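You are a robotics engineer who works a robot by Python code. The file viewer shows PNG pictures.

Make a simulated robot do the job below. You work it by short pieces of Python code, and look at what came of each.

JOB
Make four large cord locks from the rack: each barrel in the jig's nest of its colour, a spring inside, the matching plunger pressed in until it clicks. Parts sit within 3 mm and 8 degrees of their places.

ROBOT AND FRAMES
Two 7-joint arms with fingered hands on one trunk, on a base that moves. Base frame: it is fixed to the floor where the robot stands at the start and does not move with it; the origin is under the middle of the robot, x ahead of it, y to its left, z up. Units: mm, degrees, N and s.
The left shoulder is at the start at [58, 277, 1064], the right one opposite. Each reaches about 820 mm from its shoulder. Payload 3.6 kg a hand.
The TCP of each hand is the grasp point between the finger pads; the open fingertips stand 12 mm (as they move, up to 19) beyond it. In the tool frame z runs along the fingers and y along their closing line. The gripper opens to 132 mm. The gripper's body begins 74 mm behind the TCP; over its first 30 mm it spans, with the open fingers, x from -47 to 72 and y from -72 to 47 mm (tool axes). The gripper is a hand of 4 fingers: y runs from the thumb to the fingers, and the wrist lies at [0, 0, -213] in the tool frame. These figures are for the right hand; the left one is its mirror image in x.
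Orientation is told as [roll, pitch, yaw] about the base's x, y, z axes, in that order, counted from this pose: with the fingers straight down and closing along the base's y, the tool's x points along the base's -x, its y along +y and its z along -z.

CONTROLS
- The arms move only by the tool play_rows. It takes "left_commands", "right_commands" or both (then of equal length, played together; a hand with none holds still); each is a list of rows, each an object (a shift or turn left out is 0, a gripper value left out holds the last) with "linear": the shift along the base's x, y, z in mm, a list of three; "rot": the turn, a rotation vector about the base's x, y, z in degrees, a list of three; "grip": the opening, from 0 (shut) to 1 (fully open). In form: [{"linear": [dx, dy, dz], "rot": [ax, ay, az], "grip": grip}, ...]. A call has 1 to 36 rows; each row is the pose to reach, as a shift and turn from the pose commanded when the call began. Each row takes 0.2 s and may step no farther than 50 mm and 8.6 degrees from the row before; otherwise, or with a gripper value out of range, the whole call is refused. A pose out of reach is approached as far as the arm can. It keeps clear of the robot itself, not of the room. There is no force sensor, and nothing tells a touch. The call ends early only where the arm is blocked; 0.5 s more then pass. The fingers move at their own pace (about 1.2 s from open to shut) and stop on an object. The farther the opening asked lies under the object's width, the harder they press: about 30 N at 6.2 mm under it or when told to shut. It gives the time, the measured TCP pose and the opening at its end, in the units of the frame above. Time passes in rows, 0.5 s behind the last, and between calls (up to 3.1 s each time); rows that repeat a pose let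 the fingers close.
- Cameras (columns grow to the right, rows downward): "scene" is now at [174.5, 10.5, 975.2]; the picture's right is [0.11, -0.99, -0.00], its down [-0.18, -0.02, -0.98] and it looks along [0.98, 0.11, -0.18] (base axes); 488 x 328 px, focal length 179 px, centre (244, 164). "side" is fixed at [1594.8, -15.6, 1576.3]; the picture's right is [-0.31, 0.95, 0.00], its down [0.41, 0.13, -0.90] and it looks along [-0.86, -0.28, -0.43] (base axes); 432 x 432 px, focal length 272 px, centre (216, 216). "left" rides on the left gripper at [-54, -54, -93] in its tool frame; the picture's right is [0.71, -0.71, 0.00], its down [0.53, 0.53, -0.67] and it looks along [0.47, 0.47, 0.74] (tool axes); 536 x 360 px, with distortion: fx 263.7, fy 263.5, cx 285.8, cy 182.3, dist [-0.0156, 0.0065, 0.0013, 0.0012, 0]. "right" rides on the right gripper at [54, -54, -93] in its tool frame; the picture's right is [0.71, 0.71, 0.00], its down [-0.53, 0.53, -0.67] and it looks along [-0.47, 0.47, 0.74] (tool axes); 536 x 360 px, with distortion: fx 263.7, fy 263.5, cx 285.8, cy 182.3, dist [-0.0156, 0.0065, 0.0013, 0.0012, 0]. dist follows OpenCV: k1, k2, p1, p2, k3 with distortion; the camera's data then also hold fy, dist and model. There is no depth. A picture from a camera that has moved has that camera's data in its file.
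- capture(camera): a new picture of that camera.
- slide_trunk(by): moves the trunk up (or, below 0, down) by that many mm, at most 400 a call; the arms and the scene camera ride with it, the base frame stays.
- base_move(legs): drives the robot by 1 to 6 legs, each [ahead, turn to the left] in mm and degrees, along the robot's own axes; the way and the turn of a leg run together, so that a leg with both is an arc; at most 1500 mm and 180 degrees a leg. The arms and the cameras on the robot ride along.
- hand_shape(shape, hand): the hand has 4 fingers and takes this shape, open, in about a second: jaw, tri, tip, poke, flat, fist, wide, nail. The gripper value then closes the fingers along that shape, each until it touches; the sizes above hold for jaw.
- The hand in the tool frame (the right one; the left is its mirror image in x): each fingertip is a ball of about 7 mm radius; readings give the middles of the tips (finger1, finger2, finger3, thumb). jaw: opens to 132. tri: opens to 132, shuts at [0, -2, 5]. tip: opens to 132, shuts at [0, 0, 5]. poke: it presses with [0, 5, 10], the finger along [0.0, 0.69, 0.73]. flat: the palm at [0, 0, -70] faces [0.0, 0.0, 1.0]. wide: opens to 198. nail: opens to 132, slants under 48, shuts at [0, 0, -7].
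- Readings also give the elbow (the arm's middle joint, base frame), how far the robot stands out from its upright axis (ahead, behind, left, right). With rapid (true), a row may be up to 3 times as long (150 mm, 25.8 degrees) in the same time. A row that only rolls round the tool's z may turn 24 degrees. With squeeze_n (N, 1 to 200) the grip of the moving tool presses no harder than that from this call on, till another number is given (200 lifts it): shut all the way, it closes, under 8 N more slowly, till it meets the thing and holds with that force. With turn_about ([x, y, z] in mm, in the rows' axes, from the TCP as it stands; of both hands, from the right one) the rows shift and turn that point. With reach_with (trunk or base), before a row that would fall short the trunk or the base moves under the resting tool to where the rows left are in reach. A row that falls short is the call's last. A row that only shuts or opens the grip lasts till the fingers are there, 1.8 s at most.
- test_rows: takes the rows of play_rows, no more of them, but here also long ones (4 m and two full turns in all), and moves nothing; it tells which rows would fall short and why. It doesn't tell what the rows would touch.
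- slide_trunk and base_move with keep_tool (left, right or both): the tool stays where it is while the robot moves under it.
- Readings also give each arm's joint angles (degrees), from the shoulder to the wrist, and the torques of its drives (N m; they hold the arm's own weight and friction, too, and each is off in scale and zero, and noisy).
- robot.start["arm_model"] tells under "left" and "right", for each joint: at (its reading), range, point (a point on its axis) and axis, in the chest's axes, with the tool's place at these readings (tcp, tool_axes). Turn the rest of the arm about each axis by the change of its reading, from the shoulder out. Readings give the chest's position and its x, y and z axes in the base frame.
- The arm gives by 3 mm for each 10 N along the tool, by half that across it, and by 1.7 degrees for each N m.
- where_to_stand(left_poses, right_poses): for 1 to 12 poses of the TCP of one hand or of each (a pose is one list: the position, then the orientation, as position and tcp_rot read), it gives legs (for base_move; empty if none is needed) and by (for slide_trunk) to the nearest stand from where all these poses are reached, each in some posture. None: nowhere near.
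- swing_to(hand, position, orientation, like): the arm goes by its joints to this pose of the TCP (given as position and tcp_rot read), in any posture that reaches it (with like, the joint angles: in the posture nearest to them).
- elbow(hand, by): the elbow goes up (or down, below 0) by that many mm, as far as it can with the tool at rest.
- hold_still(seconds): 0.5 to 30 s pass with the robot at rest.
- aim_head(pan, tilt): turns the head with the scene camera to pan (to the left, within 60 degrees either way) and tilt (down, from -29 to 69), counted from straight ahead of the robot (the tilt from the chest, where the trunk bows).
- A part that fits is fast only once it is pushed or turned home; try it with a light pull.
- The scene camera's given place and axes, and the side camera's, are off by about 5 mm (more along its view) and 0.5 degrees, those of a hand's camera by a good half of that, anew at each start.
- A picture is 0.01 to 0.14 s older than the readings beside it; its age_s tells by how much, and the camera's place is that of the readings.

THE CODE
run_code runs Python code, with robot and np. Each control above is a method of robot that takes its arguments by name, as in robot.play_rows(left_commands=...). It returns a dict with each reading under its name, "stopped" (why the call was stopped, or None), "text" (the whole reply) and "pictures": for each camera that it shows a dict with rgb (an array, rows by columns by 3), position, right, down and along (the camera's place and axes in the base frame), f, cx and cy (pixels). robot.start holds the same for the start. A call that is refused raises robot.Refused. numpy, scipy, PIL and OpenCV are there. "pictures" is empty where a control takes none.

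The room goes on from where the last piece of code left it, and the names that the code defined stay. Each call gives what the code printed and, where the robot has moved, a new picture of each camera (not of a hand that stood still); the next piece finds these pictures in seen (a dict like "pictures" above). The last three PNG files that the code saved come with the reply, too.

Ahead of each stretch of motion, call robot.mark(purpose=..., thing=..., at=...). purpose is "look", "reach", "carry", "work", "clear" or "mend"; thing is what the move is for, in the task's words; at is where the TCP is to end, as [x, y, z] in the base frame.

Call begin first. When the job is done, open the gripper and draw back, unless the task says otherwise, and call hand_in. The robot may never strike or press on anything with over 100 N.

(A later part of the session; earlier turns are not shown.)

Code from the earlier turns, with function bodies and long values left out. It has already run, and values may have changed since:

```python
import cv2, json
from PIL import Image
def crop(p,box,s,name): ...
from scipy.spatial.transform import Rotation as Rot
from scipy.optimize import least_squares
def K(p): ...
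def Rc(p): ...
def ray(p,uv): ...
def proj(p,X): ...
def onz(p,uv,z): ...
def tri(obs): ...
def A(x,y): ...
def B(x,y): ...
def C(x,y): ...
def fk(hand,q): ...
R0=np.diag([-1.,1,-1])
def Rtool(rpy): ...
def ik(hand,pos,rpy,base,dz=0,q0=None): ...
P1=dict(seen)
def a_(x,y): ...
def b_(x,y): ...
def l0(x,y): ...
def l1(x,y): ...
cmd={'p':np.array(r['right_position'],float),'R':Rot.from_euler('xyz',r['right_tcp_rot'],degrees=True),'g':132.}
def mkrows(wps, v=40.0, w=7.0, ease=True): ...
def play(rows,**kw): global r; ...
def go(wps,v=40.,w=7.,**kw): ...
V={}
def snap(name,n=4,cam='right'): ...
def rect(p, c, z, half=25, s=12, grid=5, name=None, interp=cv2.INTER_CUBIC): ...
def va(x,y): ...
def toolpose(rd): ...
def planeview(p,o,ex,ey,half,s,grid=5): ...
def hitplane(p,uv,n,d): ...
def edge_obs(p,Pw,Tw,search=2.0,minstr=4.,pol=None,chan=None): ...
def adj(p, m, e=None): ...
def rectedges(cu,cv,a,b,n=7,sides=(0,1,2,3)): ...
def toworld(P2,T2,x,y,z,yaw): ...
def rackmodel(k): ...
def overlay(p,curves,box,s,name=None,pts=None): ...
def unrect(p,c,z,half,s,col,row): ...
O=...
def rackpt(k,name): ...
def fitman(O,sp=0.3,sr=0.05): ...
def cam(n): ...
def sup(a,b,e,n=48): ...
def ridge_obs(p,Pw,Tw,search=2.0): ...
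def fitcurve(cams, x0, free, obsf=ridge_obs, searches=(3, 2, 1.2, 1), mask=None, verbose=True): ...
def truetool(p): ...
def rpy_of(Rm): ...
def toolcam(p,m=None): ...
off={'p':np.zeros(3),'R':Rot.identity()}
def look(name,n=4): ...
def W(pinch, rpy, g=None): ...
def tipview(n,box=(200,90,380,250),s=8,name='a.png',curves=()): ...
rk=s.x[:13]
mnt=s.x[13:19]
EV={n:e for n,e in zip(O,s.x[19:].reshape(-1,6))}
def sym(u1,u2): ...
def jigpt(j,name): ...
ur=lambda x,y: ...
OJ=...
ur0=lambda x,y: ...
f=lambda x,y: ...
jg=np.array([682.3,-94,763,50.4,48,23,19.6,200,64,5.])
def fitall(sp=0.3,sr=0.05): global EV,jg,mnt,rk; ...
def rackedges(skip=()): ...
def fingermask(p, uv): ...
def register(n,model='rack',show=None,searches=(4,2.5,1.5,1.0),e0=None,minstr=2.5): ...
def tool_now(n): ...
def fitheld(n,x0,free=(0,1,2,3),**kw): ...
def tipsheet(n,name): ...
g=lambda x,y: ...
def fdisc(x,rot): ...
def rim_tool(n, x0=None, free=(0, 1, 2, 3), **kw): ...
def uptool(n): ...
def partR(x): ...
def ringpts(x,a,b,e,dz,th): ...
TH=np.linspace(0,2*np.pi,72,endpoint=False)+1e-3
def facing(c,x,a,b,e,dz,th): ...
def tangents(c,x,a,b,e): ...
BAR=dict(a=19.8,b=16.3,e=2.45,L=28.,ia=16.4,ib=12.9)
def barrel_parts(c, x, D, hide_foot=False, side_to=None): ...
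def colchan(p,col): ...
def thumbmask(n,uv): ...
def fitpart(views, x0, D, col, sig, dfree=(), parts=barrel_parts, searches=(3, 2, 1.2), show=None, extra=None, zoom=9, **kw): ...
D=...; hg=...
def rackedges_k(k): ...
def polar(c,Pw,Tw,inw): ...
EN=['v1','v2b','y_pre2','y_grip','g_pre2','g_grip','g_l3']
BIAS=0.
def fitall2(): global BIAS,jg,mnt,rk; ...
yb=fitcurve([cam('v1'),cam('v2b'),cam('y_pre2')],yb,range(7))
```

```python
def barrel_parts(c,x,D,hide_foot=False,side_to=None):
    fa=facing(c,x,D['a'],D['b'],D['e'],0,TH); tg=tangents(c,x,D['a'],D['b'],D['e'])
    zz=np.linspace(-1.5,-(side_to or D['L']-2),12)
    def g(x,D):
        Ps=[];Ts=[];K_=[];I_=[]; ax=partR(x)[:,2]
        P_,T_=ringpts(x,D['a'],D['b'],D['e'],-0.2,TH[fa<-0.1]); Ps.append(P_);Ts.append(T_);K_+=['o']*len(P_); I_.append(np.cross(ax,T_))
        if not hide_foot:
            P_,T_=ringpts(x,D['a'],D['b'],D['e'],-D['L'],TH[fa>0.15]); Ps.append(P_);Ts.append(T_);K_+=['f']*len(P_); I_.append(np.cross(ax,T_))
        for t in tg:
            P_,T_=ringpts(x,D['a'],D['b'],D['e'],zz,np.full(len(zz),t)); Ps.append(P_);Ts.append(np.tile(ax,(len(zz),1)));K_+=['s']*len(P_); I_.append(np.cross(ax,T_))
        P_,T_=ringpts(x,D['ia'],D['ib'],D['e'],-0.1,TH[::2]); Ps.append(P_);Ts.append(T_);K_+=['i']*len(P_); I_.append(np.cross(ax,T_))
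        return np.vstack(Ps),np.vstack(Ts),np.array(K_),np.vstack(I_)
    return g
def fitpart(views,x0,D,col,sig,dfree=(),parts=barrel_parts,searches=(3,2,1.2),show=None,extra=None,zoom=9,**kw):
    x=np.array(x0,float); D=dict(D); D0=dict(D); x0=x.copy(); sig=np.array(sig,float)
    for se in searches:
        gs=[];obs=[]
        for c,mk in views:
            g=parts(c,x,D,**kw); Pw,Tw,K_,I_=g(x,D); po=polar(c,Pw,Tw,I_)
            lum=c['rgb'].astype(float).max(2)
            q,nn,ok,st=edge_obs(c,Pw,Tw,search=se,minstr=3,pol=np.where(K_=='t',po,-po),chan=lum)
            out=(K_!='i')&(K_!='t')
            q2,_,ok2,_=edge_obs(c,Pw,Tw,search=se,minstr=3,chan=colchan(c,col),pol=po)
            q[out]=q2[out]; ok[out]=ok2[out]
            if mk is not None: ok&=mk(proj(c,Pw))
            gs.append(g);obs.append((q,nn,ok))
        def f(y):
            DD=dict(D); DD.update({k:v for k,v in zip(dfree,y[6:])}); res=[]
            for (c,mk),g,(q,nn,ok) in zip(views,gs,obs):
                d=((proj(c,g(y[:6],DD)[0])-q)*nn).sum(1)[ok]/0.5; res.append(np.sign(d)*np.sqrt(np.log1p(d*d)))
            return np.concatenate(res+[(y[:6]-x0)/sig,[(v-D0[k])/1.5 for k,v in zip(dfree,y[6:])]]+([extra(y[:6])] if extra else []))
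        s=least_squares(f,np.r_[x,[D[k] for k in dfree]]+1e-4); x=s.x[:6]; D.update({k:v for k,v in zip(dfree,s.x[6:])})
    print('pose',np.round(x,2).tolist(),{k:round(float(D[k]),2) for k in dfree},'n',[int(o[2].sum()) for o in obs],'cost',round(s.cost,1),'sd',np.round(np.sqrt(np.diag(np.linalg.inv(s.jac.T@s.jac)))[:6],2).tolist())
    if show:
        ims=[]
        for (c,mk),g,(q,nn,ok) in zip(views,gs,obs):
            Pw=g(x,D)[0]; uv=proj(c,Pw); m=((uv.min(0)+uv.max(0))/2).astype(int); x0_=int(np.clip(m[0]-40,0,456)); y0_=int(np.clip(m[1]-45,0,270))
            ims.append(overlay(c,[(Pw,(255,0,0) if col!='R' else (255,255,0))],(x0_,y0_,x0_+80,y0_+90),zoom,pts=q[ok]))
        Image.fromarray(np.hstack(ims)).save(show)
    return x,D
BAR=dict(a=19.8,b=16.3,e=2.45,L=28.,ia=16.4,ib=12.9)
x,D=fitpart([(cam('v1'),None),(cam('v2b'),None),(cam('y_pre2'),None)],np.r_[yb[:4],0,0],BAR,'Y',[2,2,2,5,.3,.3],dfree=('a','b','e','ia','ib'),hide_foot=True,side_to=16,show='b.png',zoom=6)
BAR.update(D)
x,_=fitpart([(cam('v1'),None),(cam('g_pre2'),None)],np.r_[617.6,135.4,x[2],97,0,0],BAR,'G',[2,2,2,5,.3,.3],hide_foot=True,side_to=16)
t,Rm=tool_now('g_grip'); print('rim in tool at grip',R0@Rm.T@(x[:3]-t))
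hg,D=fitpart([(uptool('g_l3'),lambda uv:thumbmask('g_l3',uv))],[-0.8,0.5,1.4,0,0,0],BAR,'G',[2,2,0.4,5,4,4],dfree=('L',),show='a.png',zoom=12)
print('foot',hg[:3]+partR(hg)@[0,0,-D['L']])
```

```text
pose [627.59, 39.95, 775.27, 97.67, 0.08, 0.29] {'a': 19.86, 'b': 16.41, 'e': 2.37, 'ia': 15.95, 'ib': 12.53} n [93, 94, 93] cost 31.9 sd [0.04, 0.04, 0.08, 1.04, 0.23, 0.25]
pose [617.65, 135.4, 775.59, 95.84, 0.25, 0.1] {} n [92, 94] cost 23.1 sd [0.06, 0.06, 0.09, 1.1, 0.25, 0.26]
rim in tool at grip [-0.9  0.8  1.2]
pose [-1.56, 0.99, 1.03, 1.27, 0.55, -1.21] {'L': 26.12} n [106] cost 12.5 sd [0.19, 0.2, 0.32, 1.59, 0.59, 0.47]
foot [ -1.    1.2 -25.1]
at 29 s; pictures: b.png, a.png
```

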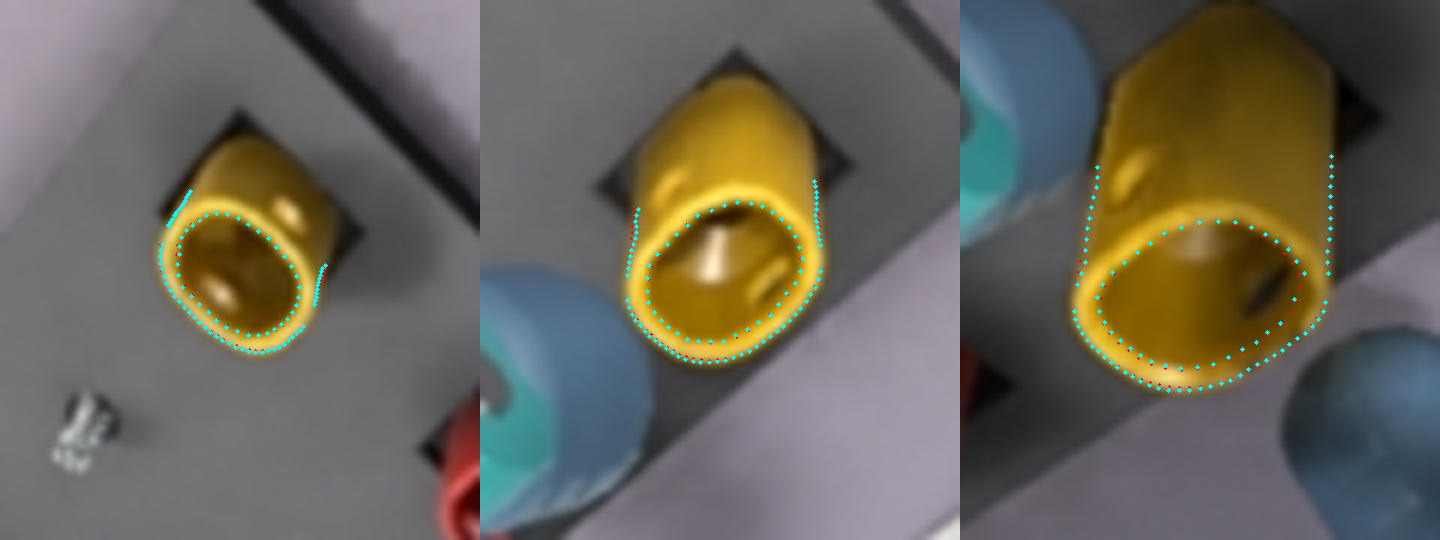

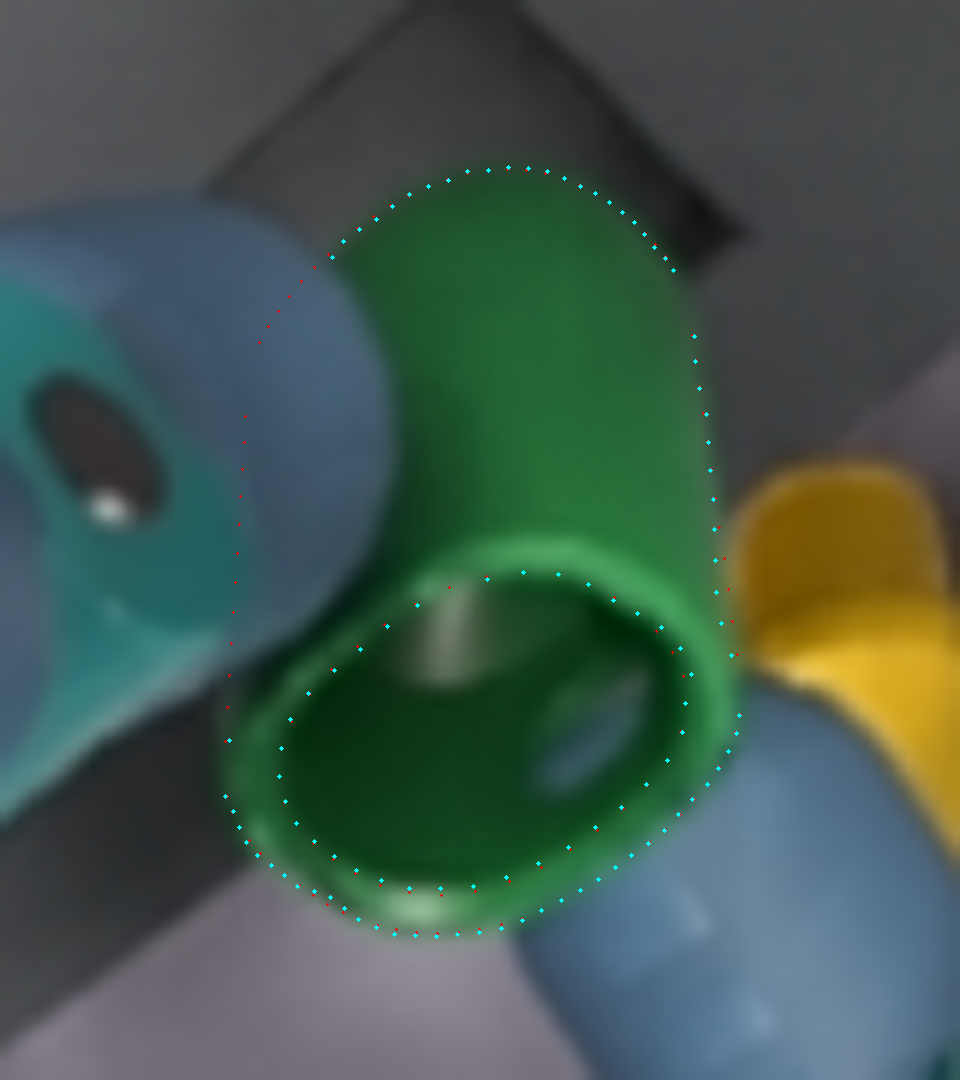

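```python
BAR['L']=26.1
def Rup(rpy): return Rot.from_euler('xyz',[0,0,rpy] if np.isscalar(rpy) else rpy,degrees=True).as_matrix()
def WT(pt_tool,target,rpy,g=None,o=None):
    # waypoint that puts a point of the (upright) tool frame at a place
    rpy=[0,0,rpy] if np.isscalar(rpy) else rpy
    t=np.array(target,float)-Rup(rpy)@np.array(pt_tool,float)
    return (t+(off['p'] if o is None else np.array(o)),rpy,g)
def setoff(n):
    t,Rm=tool_now(n); off['p']=cmd['p']-t; print('off',np.round(off['p'],2).tolist())
foot=hg[:3]+partR(hg)@[0,0,-BAR['L']]
nG=jigpt(jg,'G'); JY=jg[3]; oj=[-0.3,1.8,1.0]; orack=[0.1,-0.7,0.7]
robot.mark(purpose="carry",thing="green barrel",at=[636,-150,791])
rows=mkrows([WT(foot,(618,128,781),96,o=orack),WT(foot,(622,80,790),88,o=orack),WT(foot,nG+[-3,25,22],54,o=oj),WT(foot,nG+[0,0,6],JY-hg[3],o=oj)],v=28,w=6)
print(len(rows),robot.test_rows(right_commands=rows)['text'])
play(rows)
look('g_hov')
hg,_=fitpart([(uptool('g_hov'),lambda uv:thumbmask('g_hov',uv))],hg,BAR,'G',[2,2,0.4,5,4,4],show='a.png',zoom=12)
crop(V['g_hov'],(60,0,460,280),4,'b.png')
```

```text
13 every row is in reach
right fingertips at the last pose, as now bent (base frame): [[580.0, -214.0, 795.0], [627.0, -140.0, 788.0], [695.0, -82.0, 796.0], [646.0, -156.0, 788.0]]
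9 t 31.7 cmd [ 637.  -147.8  793.2] [ 0.   0.  49.3] got [637.2, -149.7, 794.5] [0.0, 0.1, 49.4] w 12.1 tips [[87.0, 0.0, -2.4], [0.8, 12.8, 5.2], [-87.8, 0.0, -3.0], [-0.1, -12.3, 4.8]] q [51.1, 125.1, -81.3, 129.9, 97.3, -50.5, -69.8] tq [3.99, 8.96, 3.79, -1.92, -0.02, -0.2, -0.07]
g_hov true tcp [636.12, -149.68, 795.09] [0.09, 0.11, 49.32] off [0.83, 1.91, -1.9] [0.02, -0.14, -0.07]
pose [-1.47, 0.95, 0.91, -2.91, 1.18, -1.87] {} n [95] cost 13.9 sd [0.16, 0.16, 0.24, 1.45, 0.33, 0.3]
at 32 s; pictures: scene, right, side, a.png, b.png
```

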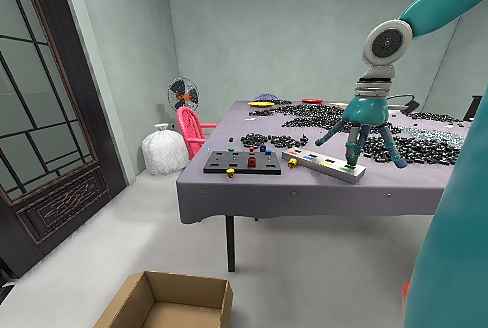

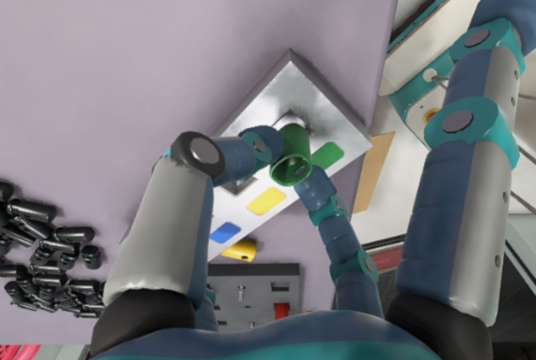

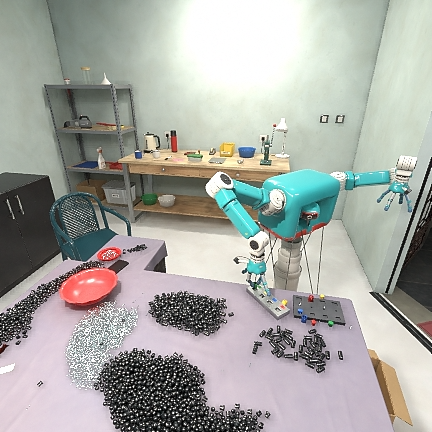

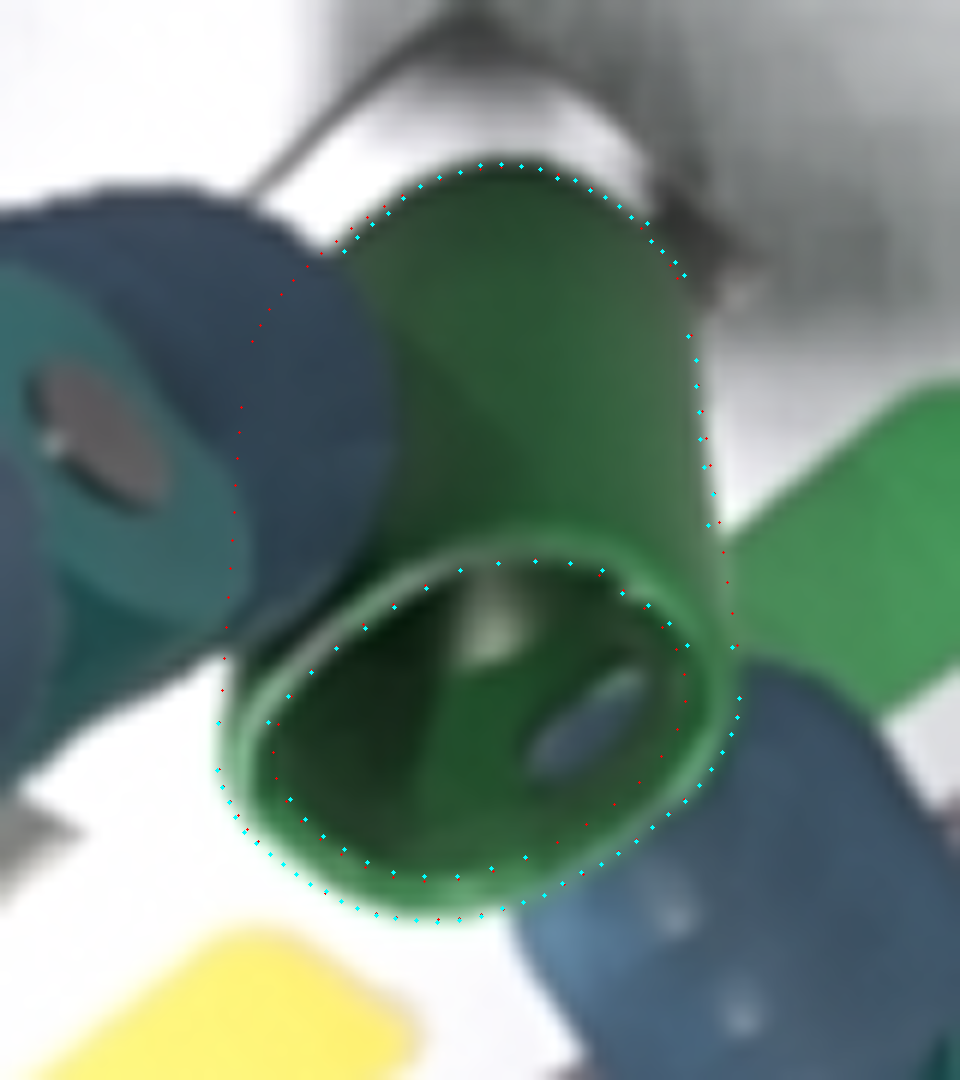

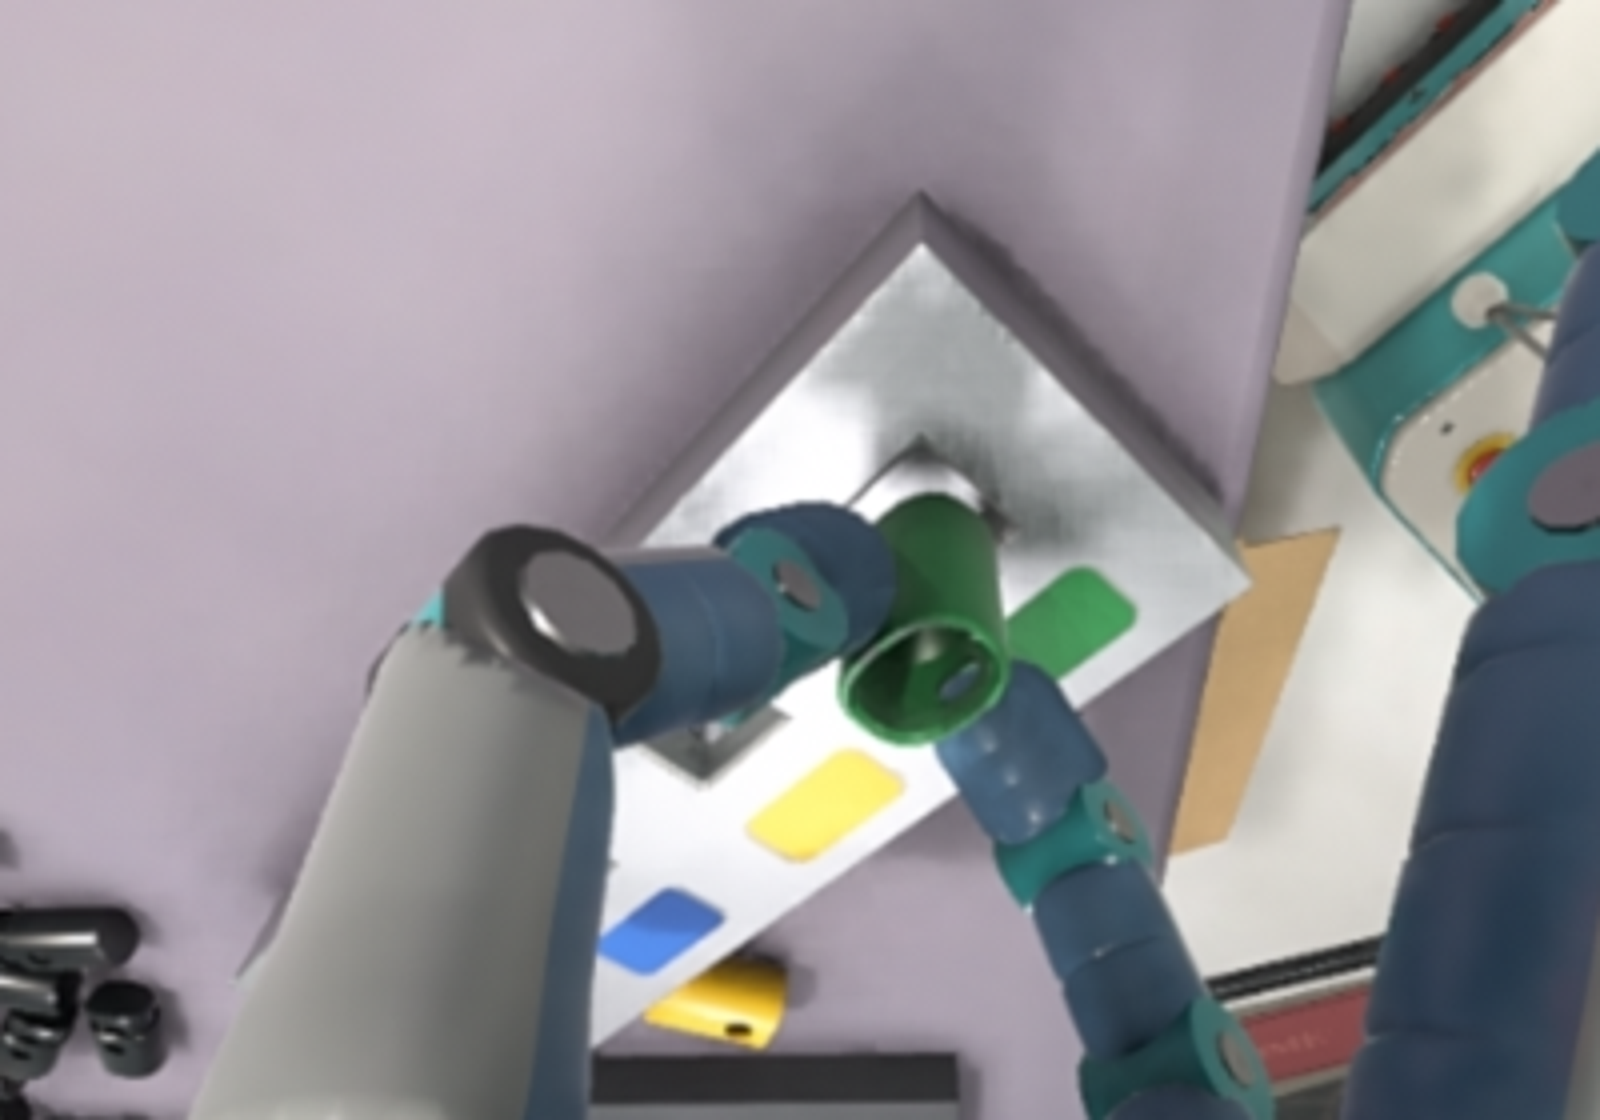

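```python
LB=np.array([26.5,27,13.5])
def jigedges(j,lb):
    x,y,z,yaw,pitch,a,b,L,Wd,v0=j; E=[];K_=[]
    for i,k in enumerate('GYBR'):
        e=rectedges((i-1.5)*pitch,lb[0],lb[1]*1.0,lb[2],7)
        e0=rectedges((i-1.5)*pitch,lb[0],lb[1],lb[2],7); P_=e0[0].copy(); cu=(i-1.5)*pitch
        for s_ in (1,3): P_[7*s_:7*s_+7,1]=lb[0]+(P_[7*s_:7*s_+7,1]-lb[0])*0.6
        E.append((P_,e0[1])); K_+=[k]*28
    t=np.linspace(-.49,.49,50); t2=np.linspace(-.47,.47,20)
    E+=[(np.c_[t*L,np.full(50,v0-Wd/2)],np.tile([1,0],(50,1))),(np.c_[np.full(20,L/2),v0+t2*Wd],np.tile([0,1],(20,1))),(np.c_[t*L,np.full(50,v0+Wd/2)],np.tile([-1,0],(50,1))),(np.c_[np.full(20,-L/2),v0+t2*Wd],np.tile([0,-1],(20,1)))]; K_+=['e']*140
    return (*toworld(np.vstack([e[0] for e in E]),np.vstack([e[1] for e in E]),x,y,z,yaw),np.array(K_))
def handmask(n,uv,held=True):
    m=np.zeros((360,536),np.uint8); tc=toolcam(V[n]); T=np.array(V[n]['read']['right_fingertips'])
    th=proj(tc,T[3])[0]; f2=proj(tc,T[1])[0]; k=np.clip((-T[3][1]-4)/16,0,3)
    kn=np.array([213-33*k/1.0*0.95,166-29*k]) if k<=1.2 else np.array([150,125])
    for a,b,w in [(th,kn,52),(kn,(140,330),78),(kn+[-10,70],(150,330),100),(f2,(362,265),52),((362,265),(360,340),56),((495,30),(440,340),112)]:
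        cv2.line(m,tuple(int(v) for v in a),tuple(int(v) for v in b),1,w)
    if held: cv2.line(m,(292,140),(290,170),1,50)
    m[305:]=1; u=np.clip(uv.astype(int),0,[535,359]); return m[u[:,1],u[:,0]]==0
def jigobs(n,c,se,held=True):
    Pw,Tw,K_=jigedges(jg,LB); uv=proj(c,Pw)
    vis=(((Pw-c['position'])@c['along'])>40)&(uv[:,0]>4)&(uv[:,0]<532)&(uv[:,1]>4)&(uv[:,1]<356)&handmask(n,uv,held)
    I=[];Q=[];N=[];KK=[]
    for k in 'GYBRe':
        idx=np.where(vis&(K_==k))[0]
        if not len(idx): continue
        po=polar(c,Pw[idx],Tw[idx],np.cross([0,0,1],Tw[idx]))
        q,nn,ok,st=edge_obs(c,Pw[idx],Tw[idx],search=se,minstr=6,pol=po,chan=c['rgb'][...,1].astype(float) if k=='e' else colchan(c,k))
        I.append(idx[ok]);Q.append(q[ok]);N.append((nn*po[:,None])[ok])
    return np.concatenate(I),np.vstack(Q),np.vstack(N)
def jigreg(n,held=True,show=None,e0=None,searches=(5,3,1.5,1.0)):
    e=np.zeros(6) if e0 is None else np.r_[e0,0,0,0]
    for se in searches:
        idx,q,nn=jigobs(n,adj(V[n],mnt,e),se,held); Pw=jigedges(jg,LB)[0][idx]
        def f(e):
            d=((proj(adj(V[n],mnt,e),Pw)-q)*nn).sum(1)/0.4
            return np.r_[np.sign(d)*np.sqrt(np.log1p(d*d)),e[:3]/2,e[3:]/0.07]
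        s=least_squares(f,e+1e-3); e=s.x
    EV[n]=e; d=((proj(cam(n),Pw)-q)*nn).sum(1)
    print('jigreg',n,np.round(e,2).tolist(),'n',len(idx),'med',round(float(np.median(np.abs(d))),2),'sd',np.round(np.sqrt(np.diag(np.linalg.inv(s.jac.T@s.jac)))[:3],2).tolist())
    if show:
        ne=np.vstack([toworld(*rectedges((i-1.5)*48,0,jg[5],jg[6],9),*jg[:4])[0] for i in range(4)])
        overlay(cam(n),[(jigedges(jg,LB)[0],(255,0,0)),(ne,(255,0,255))],(100,0,460,280),4,show,pts=q)
OJ['g_hov']={'c--':np.array([60+921/4,243/4]),'c-+':np.array([60+1251/4,583/4]),'G--':np.array([60+921/4,430/4]),'G-+':np.array([60+1022/4,526/4]),'Y++':np.array([60+704/4,790/4]),'Y-+':np.array([60+793/4,716/4])}
O['g_hov']={'NR':np.array([60+959/4,1103/4])}
def fitjig(names,ses=(4,2.5,1.5,1)):
    global jg,LB
    for n in names: EV.setdefault(n,np.zeros(6))
    for se in ses:
        ob={n:jigobs(n,cam(n),se,n!='y_hov') for n in names if n!='v0'}
        def f(x):
            e=x[13:].reshape(-1,6); res=[]; Pw=jigedges(x[:10],x[10:13])[0]
            for i,n in enumerate(names):
                c=adj(V[n],mnt,e[i])
                if n in ob: idx,q,nn=ob[n]; res.append(((proj(c,Pw[idx])-q)*nn).sum(1)/0.5)
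                if n in O: ks=list(O[n]); res.append(((proj(c,[rackpt(rk,k) for k in ks])-np.array([O[n][k] for k in ks]))/0.5).ravel())
                if n in OJ: ks=list(OJ[n]); res.append(((proj(c,[jigpt(x[:10],k) for k in ks])-np.array([OJ[n][k] for k in ks]))/0.35).ravel())
            return np.concatenate(res+[[(x[4]-48)/.03],(e[:,:3]/0.9).ravel(),(e[:,3:]/0.07).ravel()])
        s=least_squares(f,np.r_[jg,LB,np.concatenate([EV[n] for n in names])],loss='cauchy',f_scale=1.5)
        jg,LB=s.x[:10],s.x[10:13]; EV.update({n:e for n,e in zip(names,s.x[13:].reshape(-1,6))})
    print('jig',np.round(jg,2).tolist(),np.round(LB,2).tolist(),s.cost,len(s.fun),{n:np.round(EV[n],2).tolist() for n in names})
fitjig(['v0','y_hov','g_hov'])
jigreg('y_hov',False,'a.png'); jigreg('g_hov',True,'b.png')
def heldworld(n,h,L):
    t,Rm=tool_now(n); U=Rm@R0; ft=t+U@(h[:3]+partR(h)@[0,0,-L]); top=t+U@h[:3]; M=U@partR(h)
    print('tcp',np.round(t,2).tolist(),'foot',np.round(ft,2).tolist(),'top',np.round(top,2).tolist(),'yaw',round(np.degrees(np.arctan2(M[1,0],M[0,0])),1)); return ft,top
ft,top=heldworld('g_hov',hg,BAR['L']); print('nest',np.round(jigpt(jg,'G'),2).tolist(),jg[3])
```

```text
jig [681.52, -93.96, 761.39, 50.5, 48.0, 23.24, 19.59, 199.72, 65.64, 7.11] [26.49, 27.48, 14.18] 39.10411595062086 322 {'v0': [-0.12, 0.33, 0.26, 0.0, 0.0, 0.05], 'y_hov': [0.06, 0.11, -0.47, 0.01, -0.04, -0.02], 'g_hov': [0.25, -0.52, -1.75, -0.02, -0.02, 0.01]}
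jigreg y_hov [0.07, 0.11, -0.58, 0.01, -0.01, -0.03] n 112 med 0.08 sd [0.16, 0.14, 0.17]
jigreg g_hov [0.3, -0.54, -1.94, 0.02, -0.01, 0.03] n 99 med 0.11 sd [0.17, 0.13, 0.21]
tcp [636.42, -150.23, 793.15] foot [634.83, -149.73, 767.98] top [634.74, -150.72, 794.06] yaw 46.4
nest [635.72, -149.52, 761.39] 50.50334393352228
at 32 s; pictures: a.png, b.png
```

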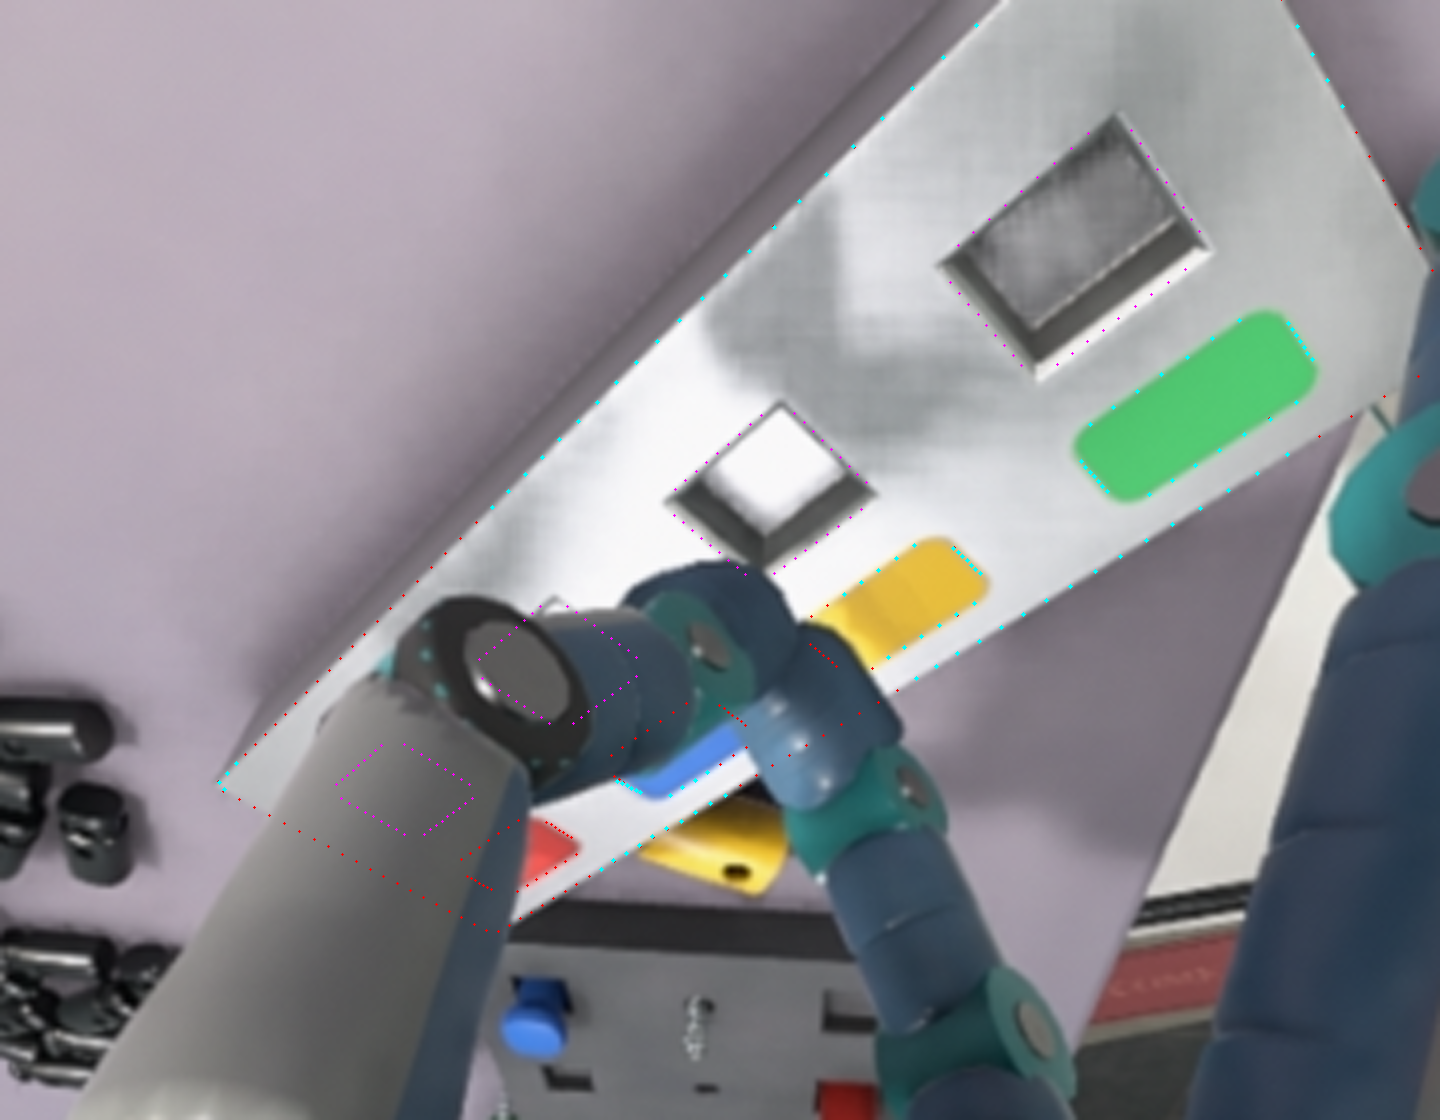

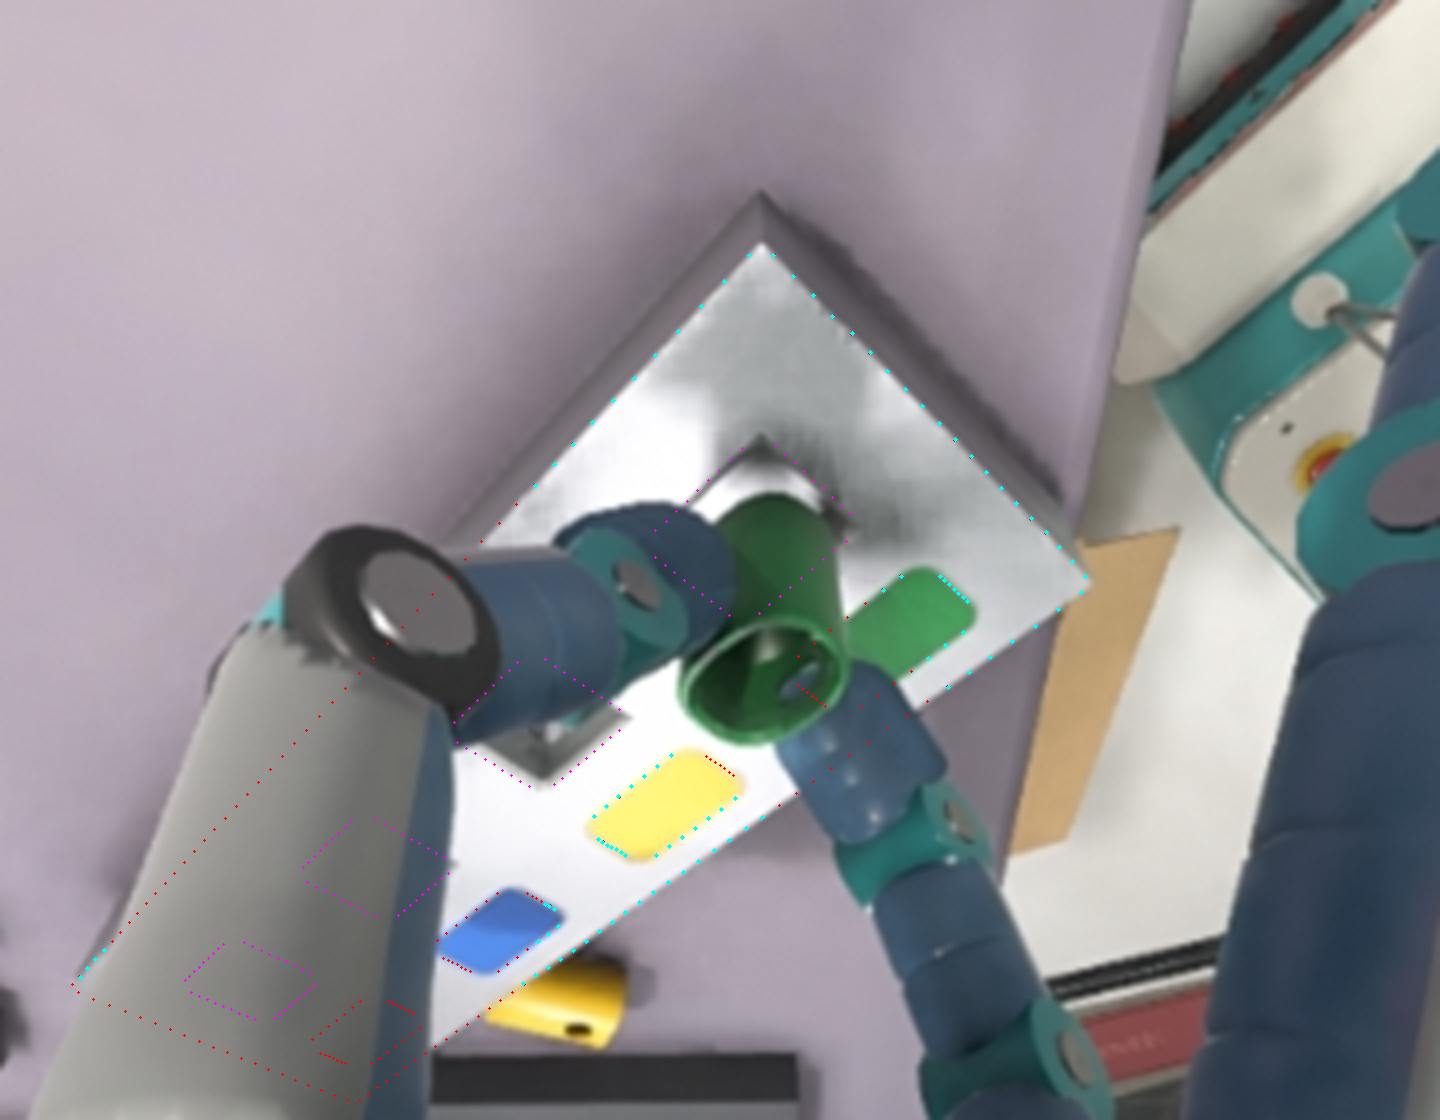

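```python
c=cam('y_hov')
for z in (752,753,754,755): print(z,onz(c,(100+1035/4,327/4),z))
print('inner corner ~',toworld(np.array([[-72+10.6,8.8]]),np.array([[1,0]]),*jg[:4])[0])
robot.mark(purpose="carry",thing="green barrel",at=[637.3,-150,779])
d=np.array([0.9,0.25,0])
play([{'linear':(d+[0,0,-z]).tolist(),'rot':[0,0,1.5]} for z in (2,5,8,11,14)])
look('g_in'); jigreg('g_in')
hg2,_=fitpart([(uptool('g_in'),lambda uv:thumbmask('g_in',uv))],hg,BAR,'G',[2,2,0.6,5,4,4],hide_foot=True,side_to=16,show='a.png',zoom=12)
heldworld('g_in',hg2,BAR['L']);
```

```text
752 [ 635.2 -136.9  752. ]
753 [ 635.4 -137.3  753. ]
754 [ 635.7 -137.8  754. ]
755 [ 635.9 -138.2  755. ]
inner corner ~ [[ 635.7 -135.7  761.4]]
10 t 32.9 cmd [ 637.9 -147.5  779.2] [ 0.   0.  50.8] got [636.7, -149.0, 780.0] [0.0, 0.1, 50.7] w 12.1 tips [[87.0, 0.0, -2.4], [0.8, 12.8, 5.2], [-87.8, 0.0, -3.0], [-0.1, -12.3, 4.8]] q [49.9, 122.9, -82.1, 129.2, 94.9, -48.9, -69.3] tq [3.64, 8.48, 3.73, -1.19, -0.16, -0.04, 0.05]
g_in true tcp [637.08, -148.64, 779.32] [0.08, 0.17, 50.68] off [0.77, 1.12, -0.13] [0.08, -0.16, 0.08]
jigreg g_in [0.1, -0.21, -0.46, 0.0, 0.0, -0.03] n 105 med 0.06 sd [0.15, 0.11, 0.2]
pose [-1.46, 1.05, 0.75, -3.97, 0.49, -2.32] {} n [74] cost 8.0 sd [0.25, 0.26, 0.44, 1.91, 0.84, 0.64]
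tcp [637.18, -148.84, 778.85] foot [635.87, -148.38, 753.53] top [635.44, -149.31, 779.61] yaw 46.7
at 33 s; pictures: scene, right, side, a.png
```

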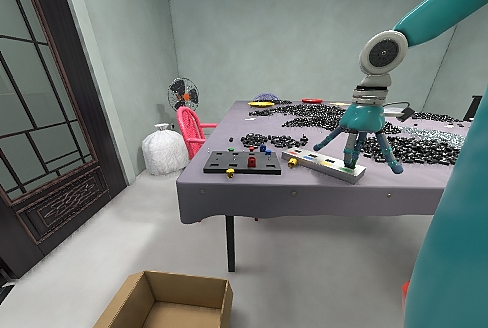

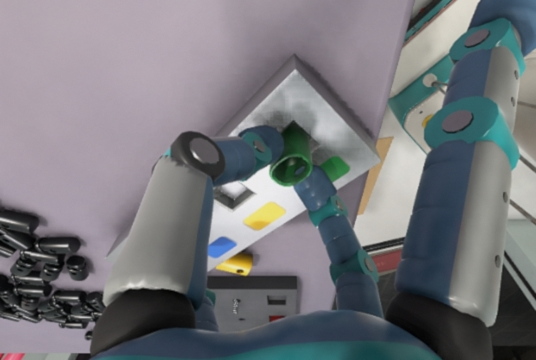

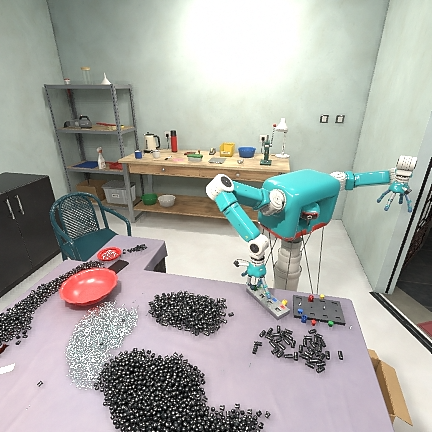

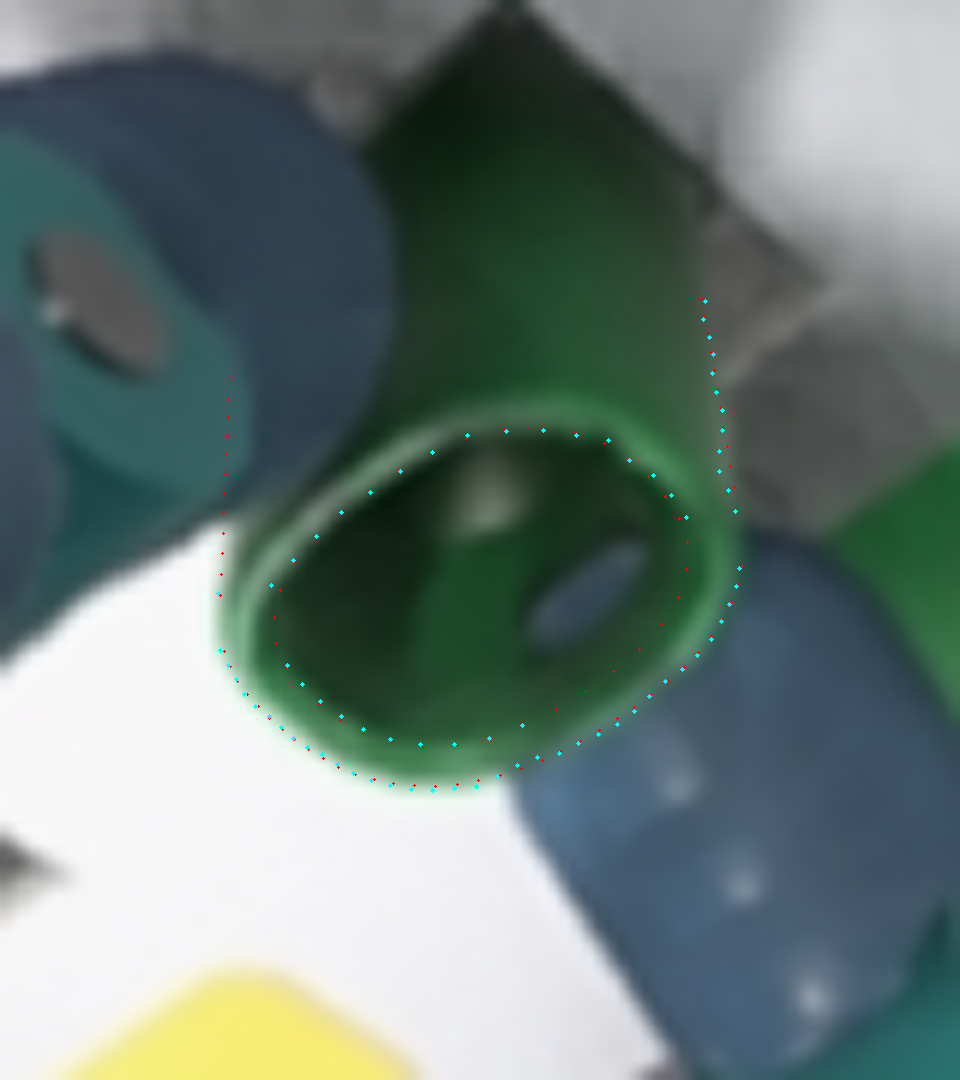

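```python
robot.mark(purpose="carry",thing="green barrel",at=[637.3,-149.3,776.5])
play([{'linear':[0.1,-0.3,-1.5]},{'linear':[0.1,-0.4,-2.6]}])
robot.mark(purpose="clear",thing="green barrel",at=[637.3,-149.3,776.5])
play([{'grip':28/132}])
look('g_rel'); jigreg('g_rel')
GB,_=fitpart([(cam('g_rel'),lambda uv:thumbmask('g_rel',uv))],[635.7,-149.5,777.5,50.5,0,0],BAR,'G',[.5,.5,2,5,1,1],hide_foot=True,side_to=14,show='a.png',zoom=12)
# lying barrel
def lying(x):  # x: mouth x,y, direction to foot (deg), z of axis, roll
    d=np.array([np.cos(np.radians(x[2])),np.sin(np.radians(x[2])),0]); zax=-d; xax=np.cross([0,0,1.],zax); yax=np.cross(zax,xax)
    return np.array([x[0],x[1],x[3]]),np.c_[xax,yax,zax]
def lyingpts(x,L=27):
    o_,M=lying(x); P_,_=sup(BAR['a'],BAR['b'],BAR['e'],60)
    return np.vstack([np.c_[P_,np.full(60,-z)]@M.T+o_ for z in (0,L)]+[np.c_[2.9*np.cos(TH[::4]),np.full(18,8.2),-7.5+2.9*np.sin(TH[::4])]@M.T+o_])
ly=np.array([655.5,-15.5,-21,749.2]); ims=[]
for n in ('y_hov','g_hov','g_rel'):
    u=proj(cam(n),[668,-20,749])[0].astype(int); ims.append(overlay(cam(n),[(lyingpts(ly),(255,0,0))],(u[0]-28,u[1]-22,u[0]+28,u[1]+22),9))
Image.fromarray(np.hstack(ims)).save('b.png')
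print(tri([(cam('y_hov'),(200+758/9,180+342/9)),(cam('g_hov'),(60+738/4,1030/4))]),onz(cam('y_hov'),(200+758/9,180+342/9),757.4),onz(cam('g_hov'),(60+738/4,1030/4),757.4))
```

```text
11 t 33.6 cmd [ 638.  -147.9  776.6] [ 0.   0.  50.8] got [637.9, -148.5, 779.1] [0.0, 0.0, 50.7] w 12.1 tips [[87.0, 0.0, -2.4], [0.8, 12.8, 5.2], [-87.8, 0.0, -3.0], [-0.1, -12.3, 4.8]] q [49.7, 122.5, -82.3, 129.0, 94.5, -48.4, -69.2] tq [2.71, 8.1, 3.0, -1.79, -0.2, -0.12, 0.02]
12 t 35.1 cmd [ 638.  -147.9  776.6] [ 0.   0.  50.8] got [638.4, -149.2, 776.8] [0.0, 0.0, 50.7] w 26.0 tips [[93.7, -0.1, -8.0], [0.4, 20.1, 6.1], [-93.7, 0.1, -7.1], [0.0, -19.8, 5.9]] q [49.6, 122.4, -82.4, 128.9, 94.4, -48.4, -69.1] tq [4.14, 8.86, 3.7, -1.35, -0.1, -0.1, -0.02]
g_rel true tcp [638.19, -148.89, 776.06] [0.08, 0.12, 50.7] off [-0.24, 0.97, 0.53] [0.05, -0.14, 0.05]
jigreg g_rel [-0.34, 0.02, -0.62, 0.0, 0.0, -0.0] n 102 med 0.11 sd [0.16, 0.12, 0.21]
pose [636.0, -149.2, 778.4, 49.35, 1.07, -0.26] {} n [82] cost 12.1 sd [0.07, 0.32, 0.39, 1.76, 0.65, 0.47]
(array([662.9, -16.2, 754.8]), [array([-0., -0.]), array([0., 0.])]) [663.  -19.7 757.4] [662.5 -20.3 757.4]
at 35 s; pictures: scene, right, side, a.png, b.png
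```

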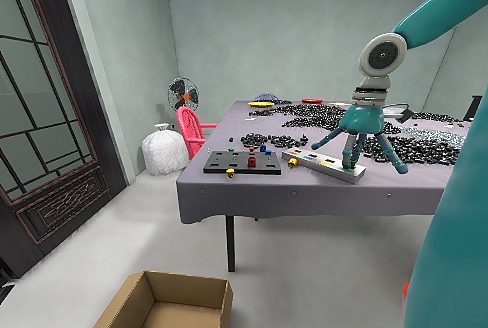

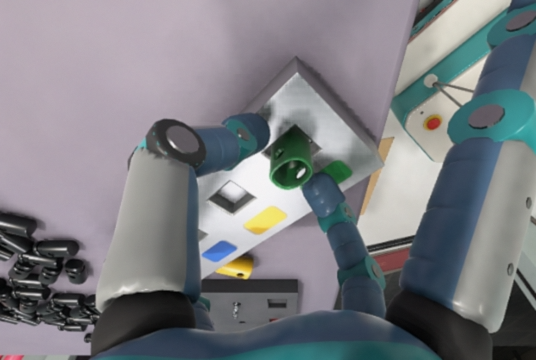

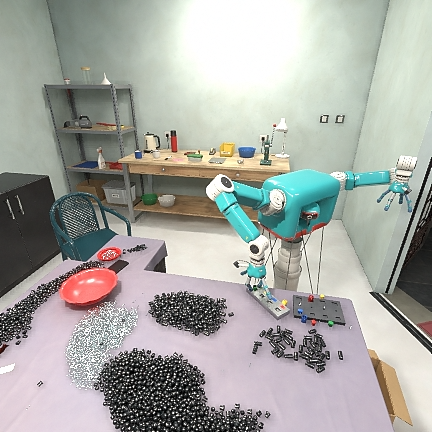

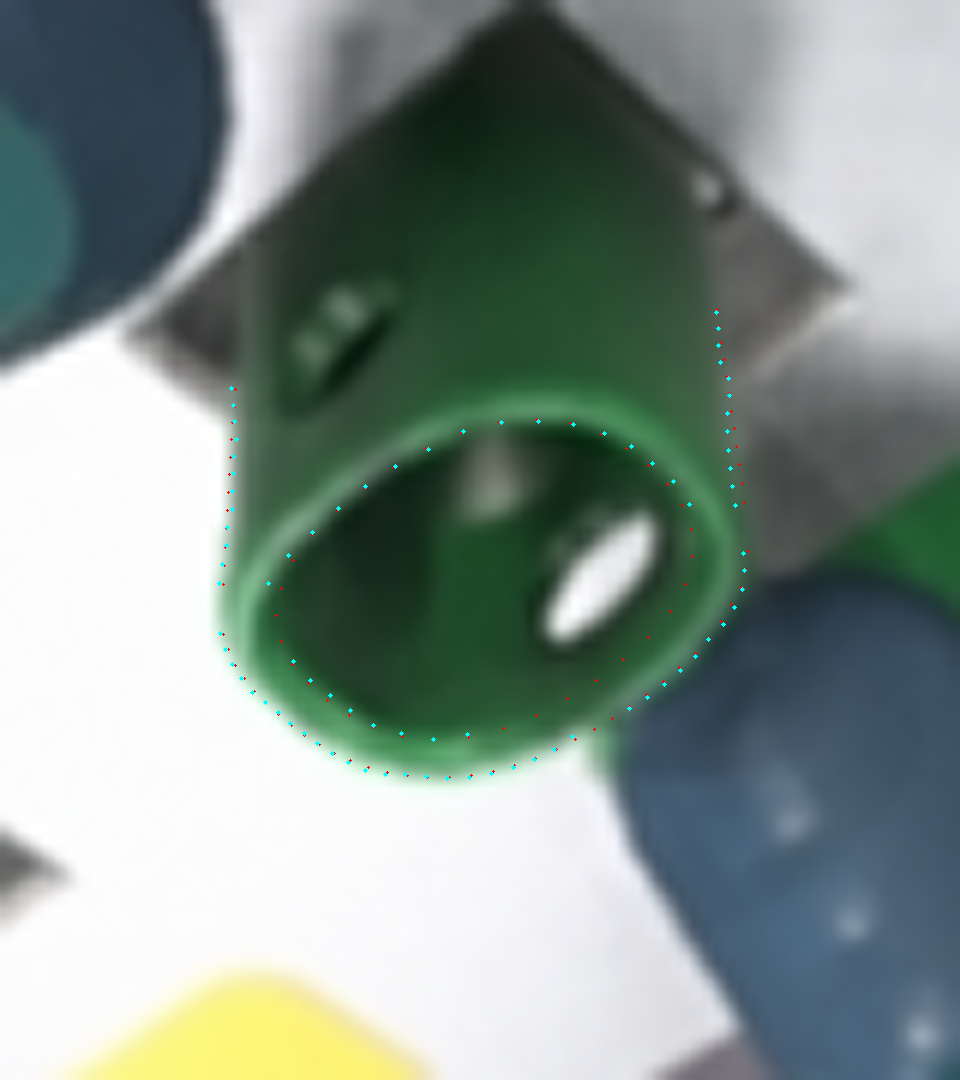

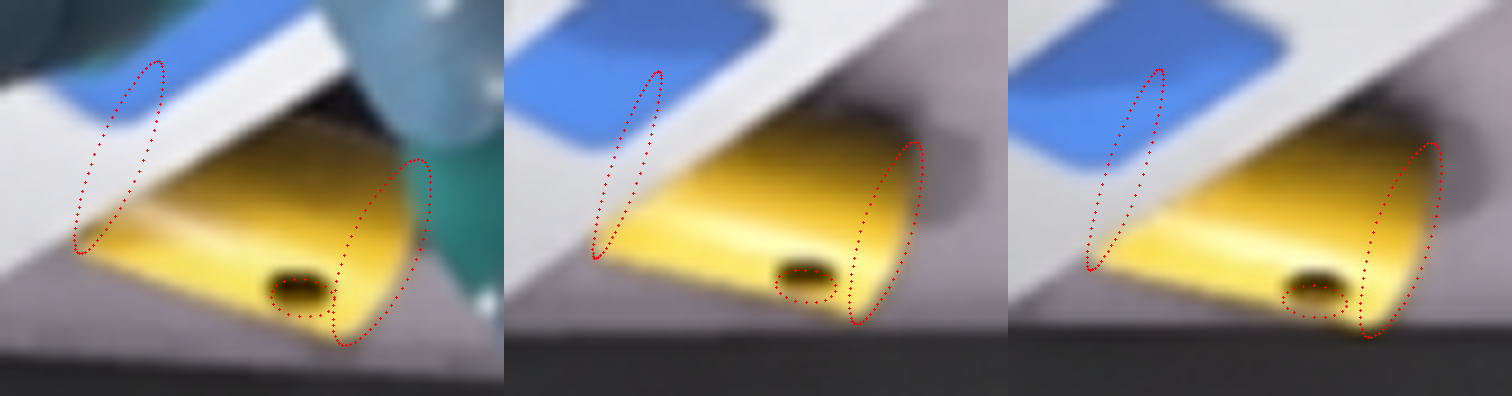

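```python
im0=rect(cam('v0'),(720,-120),745,half=200,s=3,grid=20)
im1=rect(adj({**P1['right'],'read':{'right_tcp_rot':[0,0,8.3]}},mnt),(720,-120),745,half=200,s=3,grid=20)
im2=rect(cam('g_rel'),(720,-120),745,half=200,s=3,grid=20)
im3=rect(V['sd1'],(720,-120),745,half=200,s=3,grid=20)
def jp(u,v,z=0): return toworld(np.array([[u,v]],float),np.array([[1,0]]),jg[0],jg[1],z,jg[3])[0][0]
for im in (im0,im1,im2,im3):
    for q in (jp(-24,-39-88),jp(-24,-88),jp(-24,-39),jp(-24,49),np.array([668+88*.934,-20-88*.358]),np.array([668-88*.934,-20+88*.358])):
        cv2.circle(im,(int((80-q[1])*3),int((920-q[0])*3)),27,(255,0,0),2)
Image.fromarray(cv2.resize(np.vstack([np.hstack([im0,im1]),np.hstack([im2,im3])]),None,fx=.62,fy=.62,interpolation=cv2.INTER_AREA)).save('a.png')
```

```text
at 35 s; pictures: a.png
```

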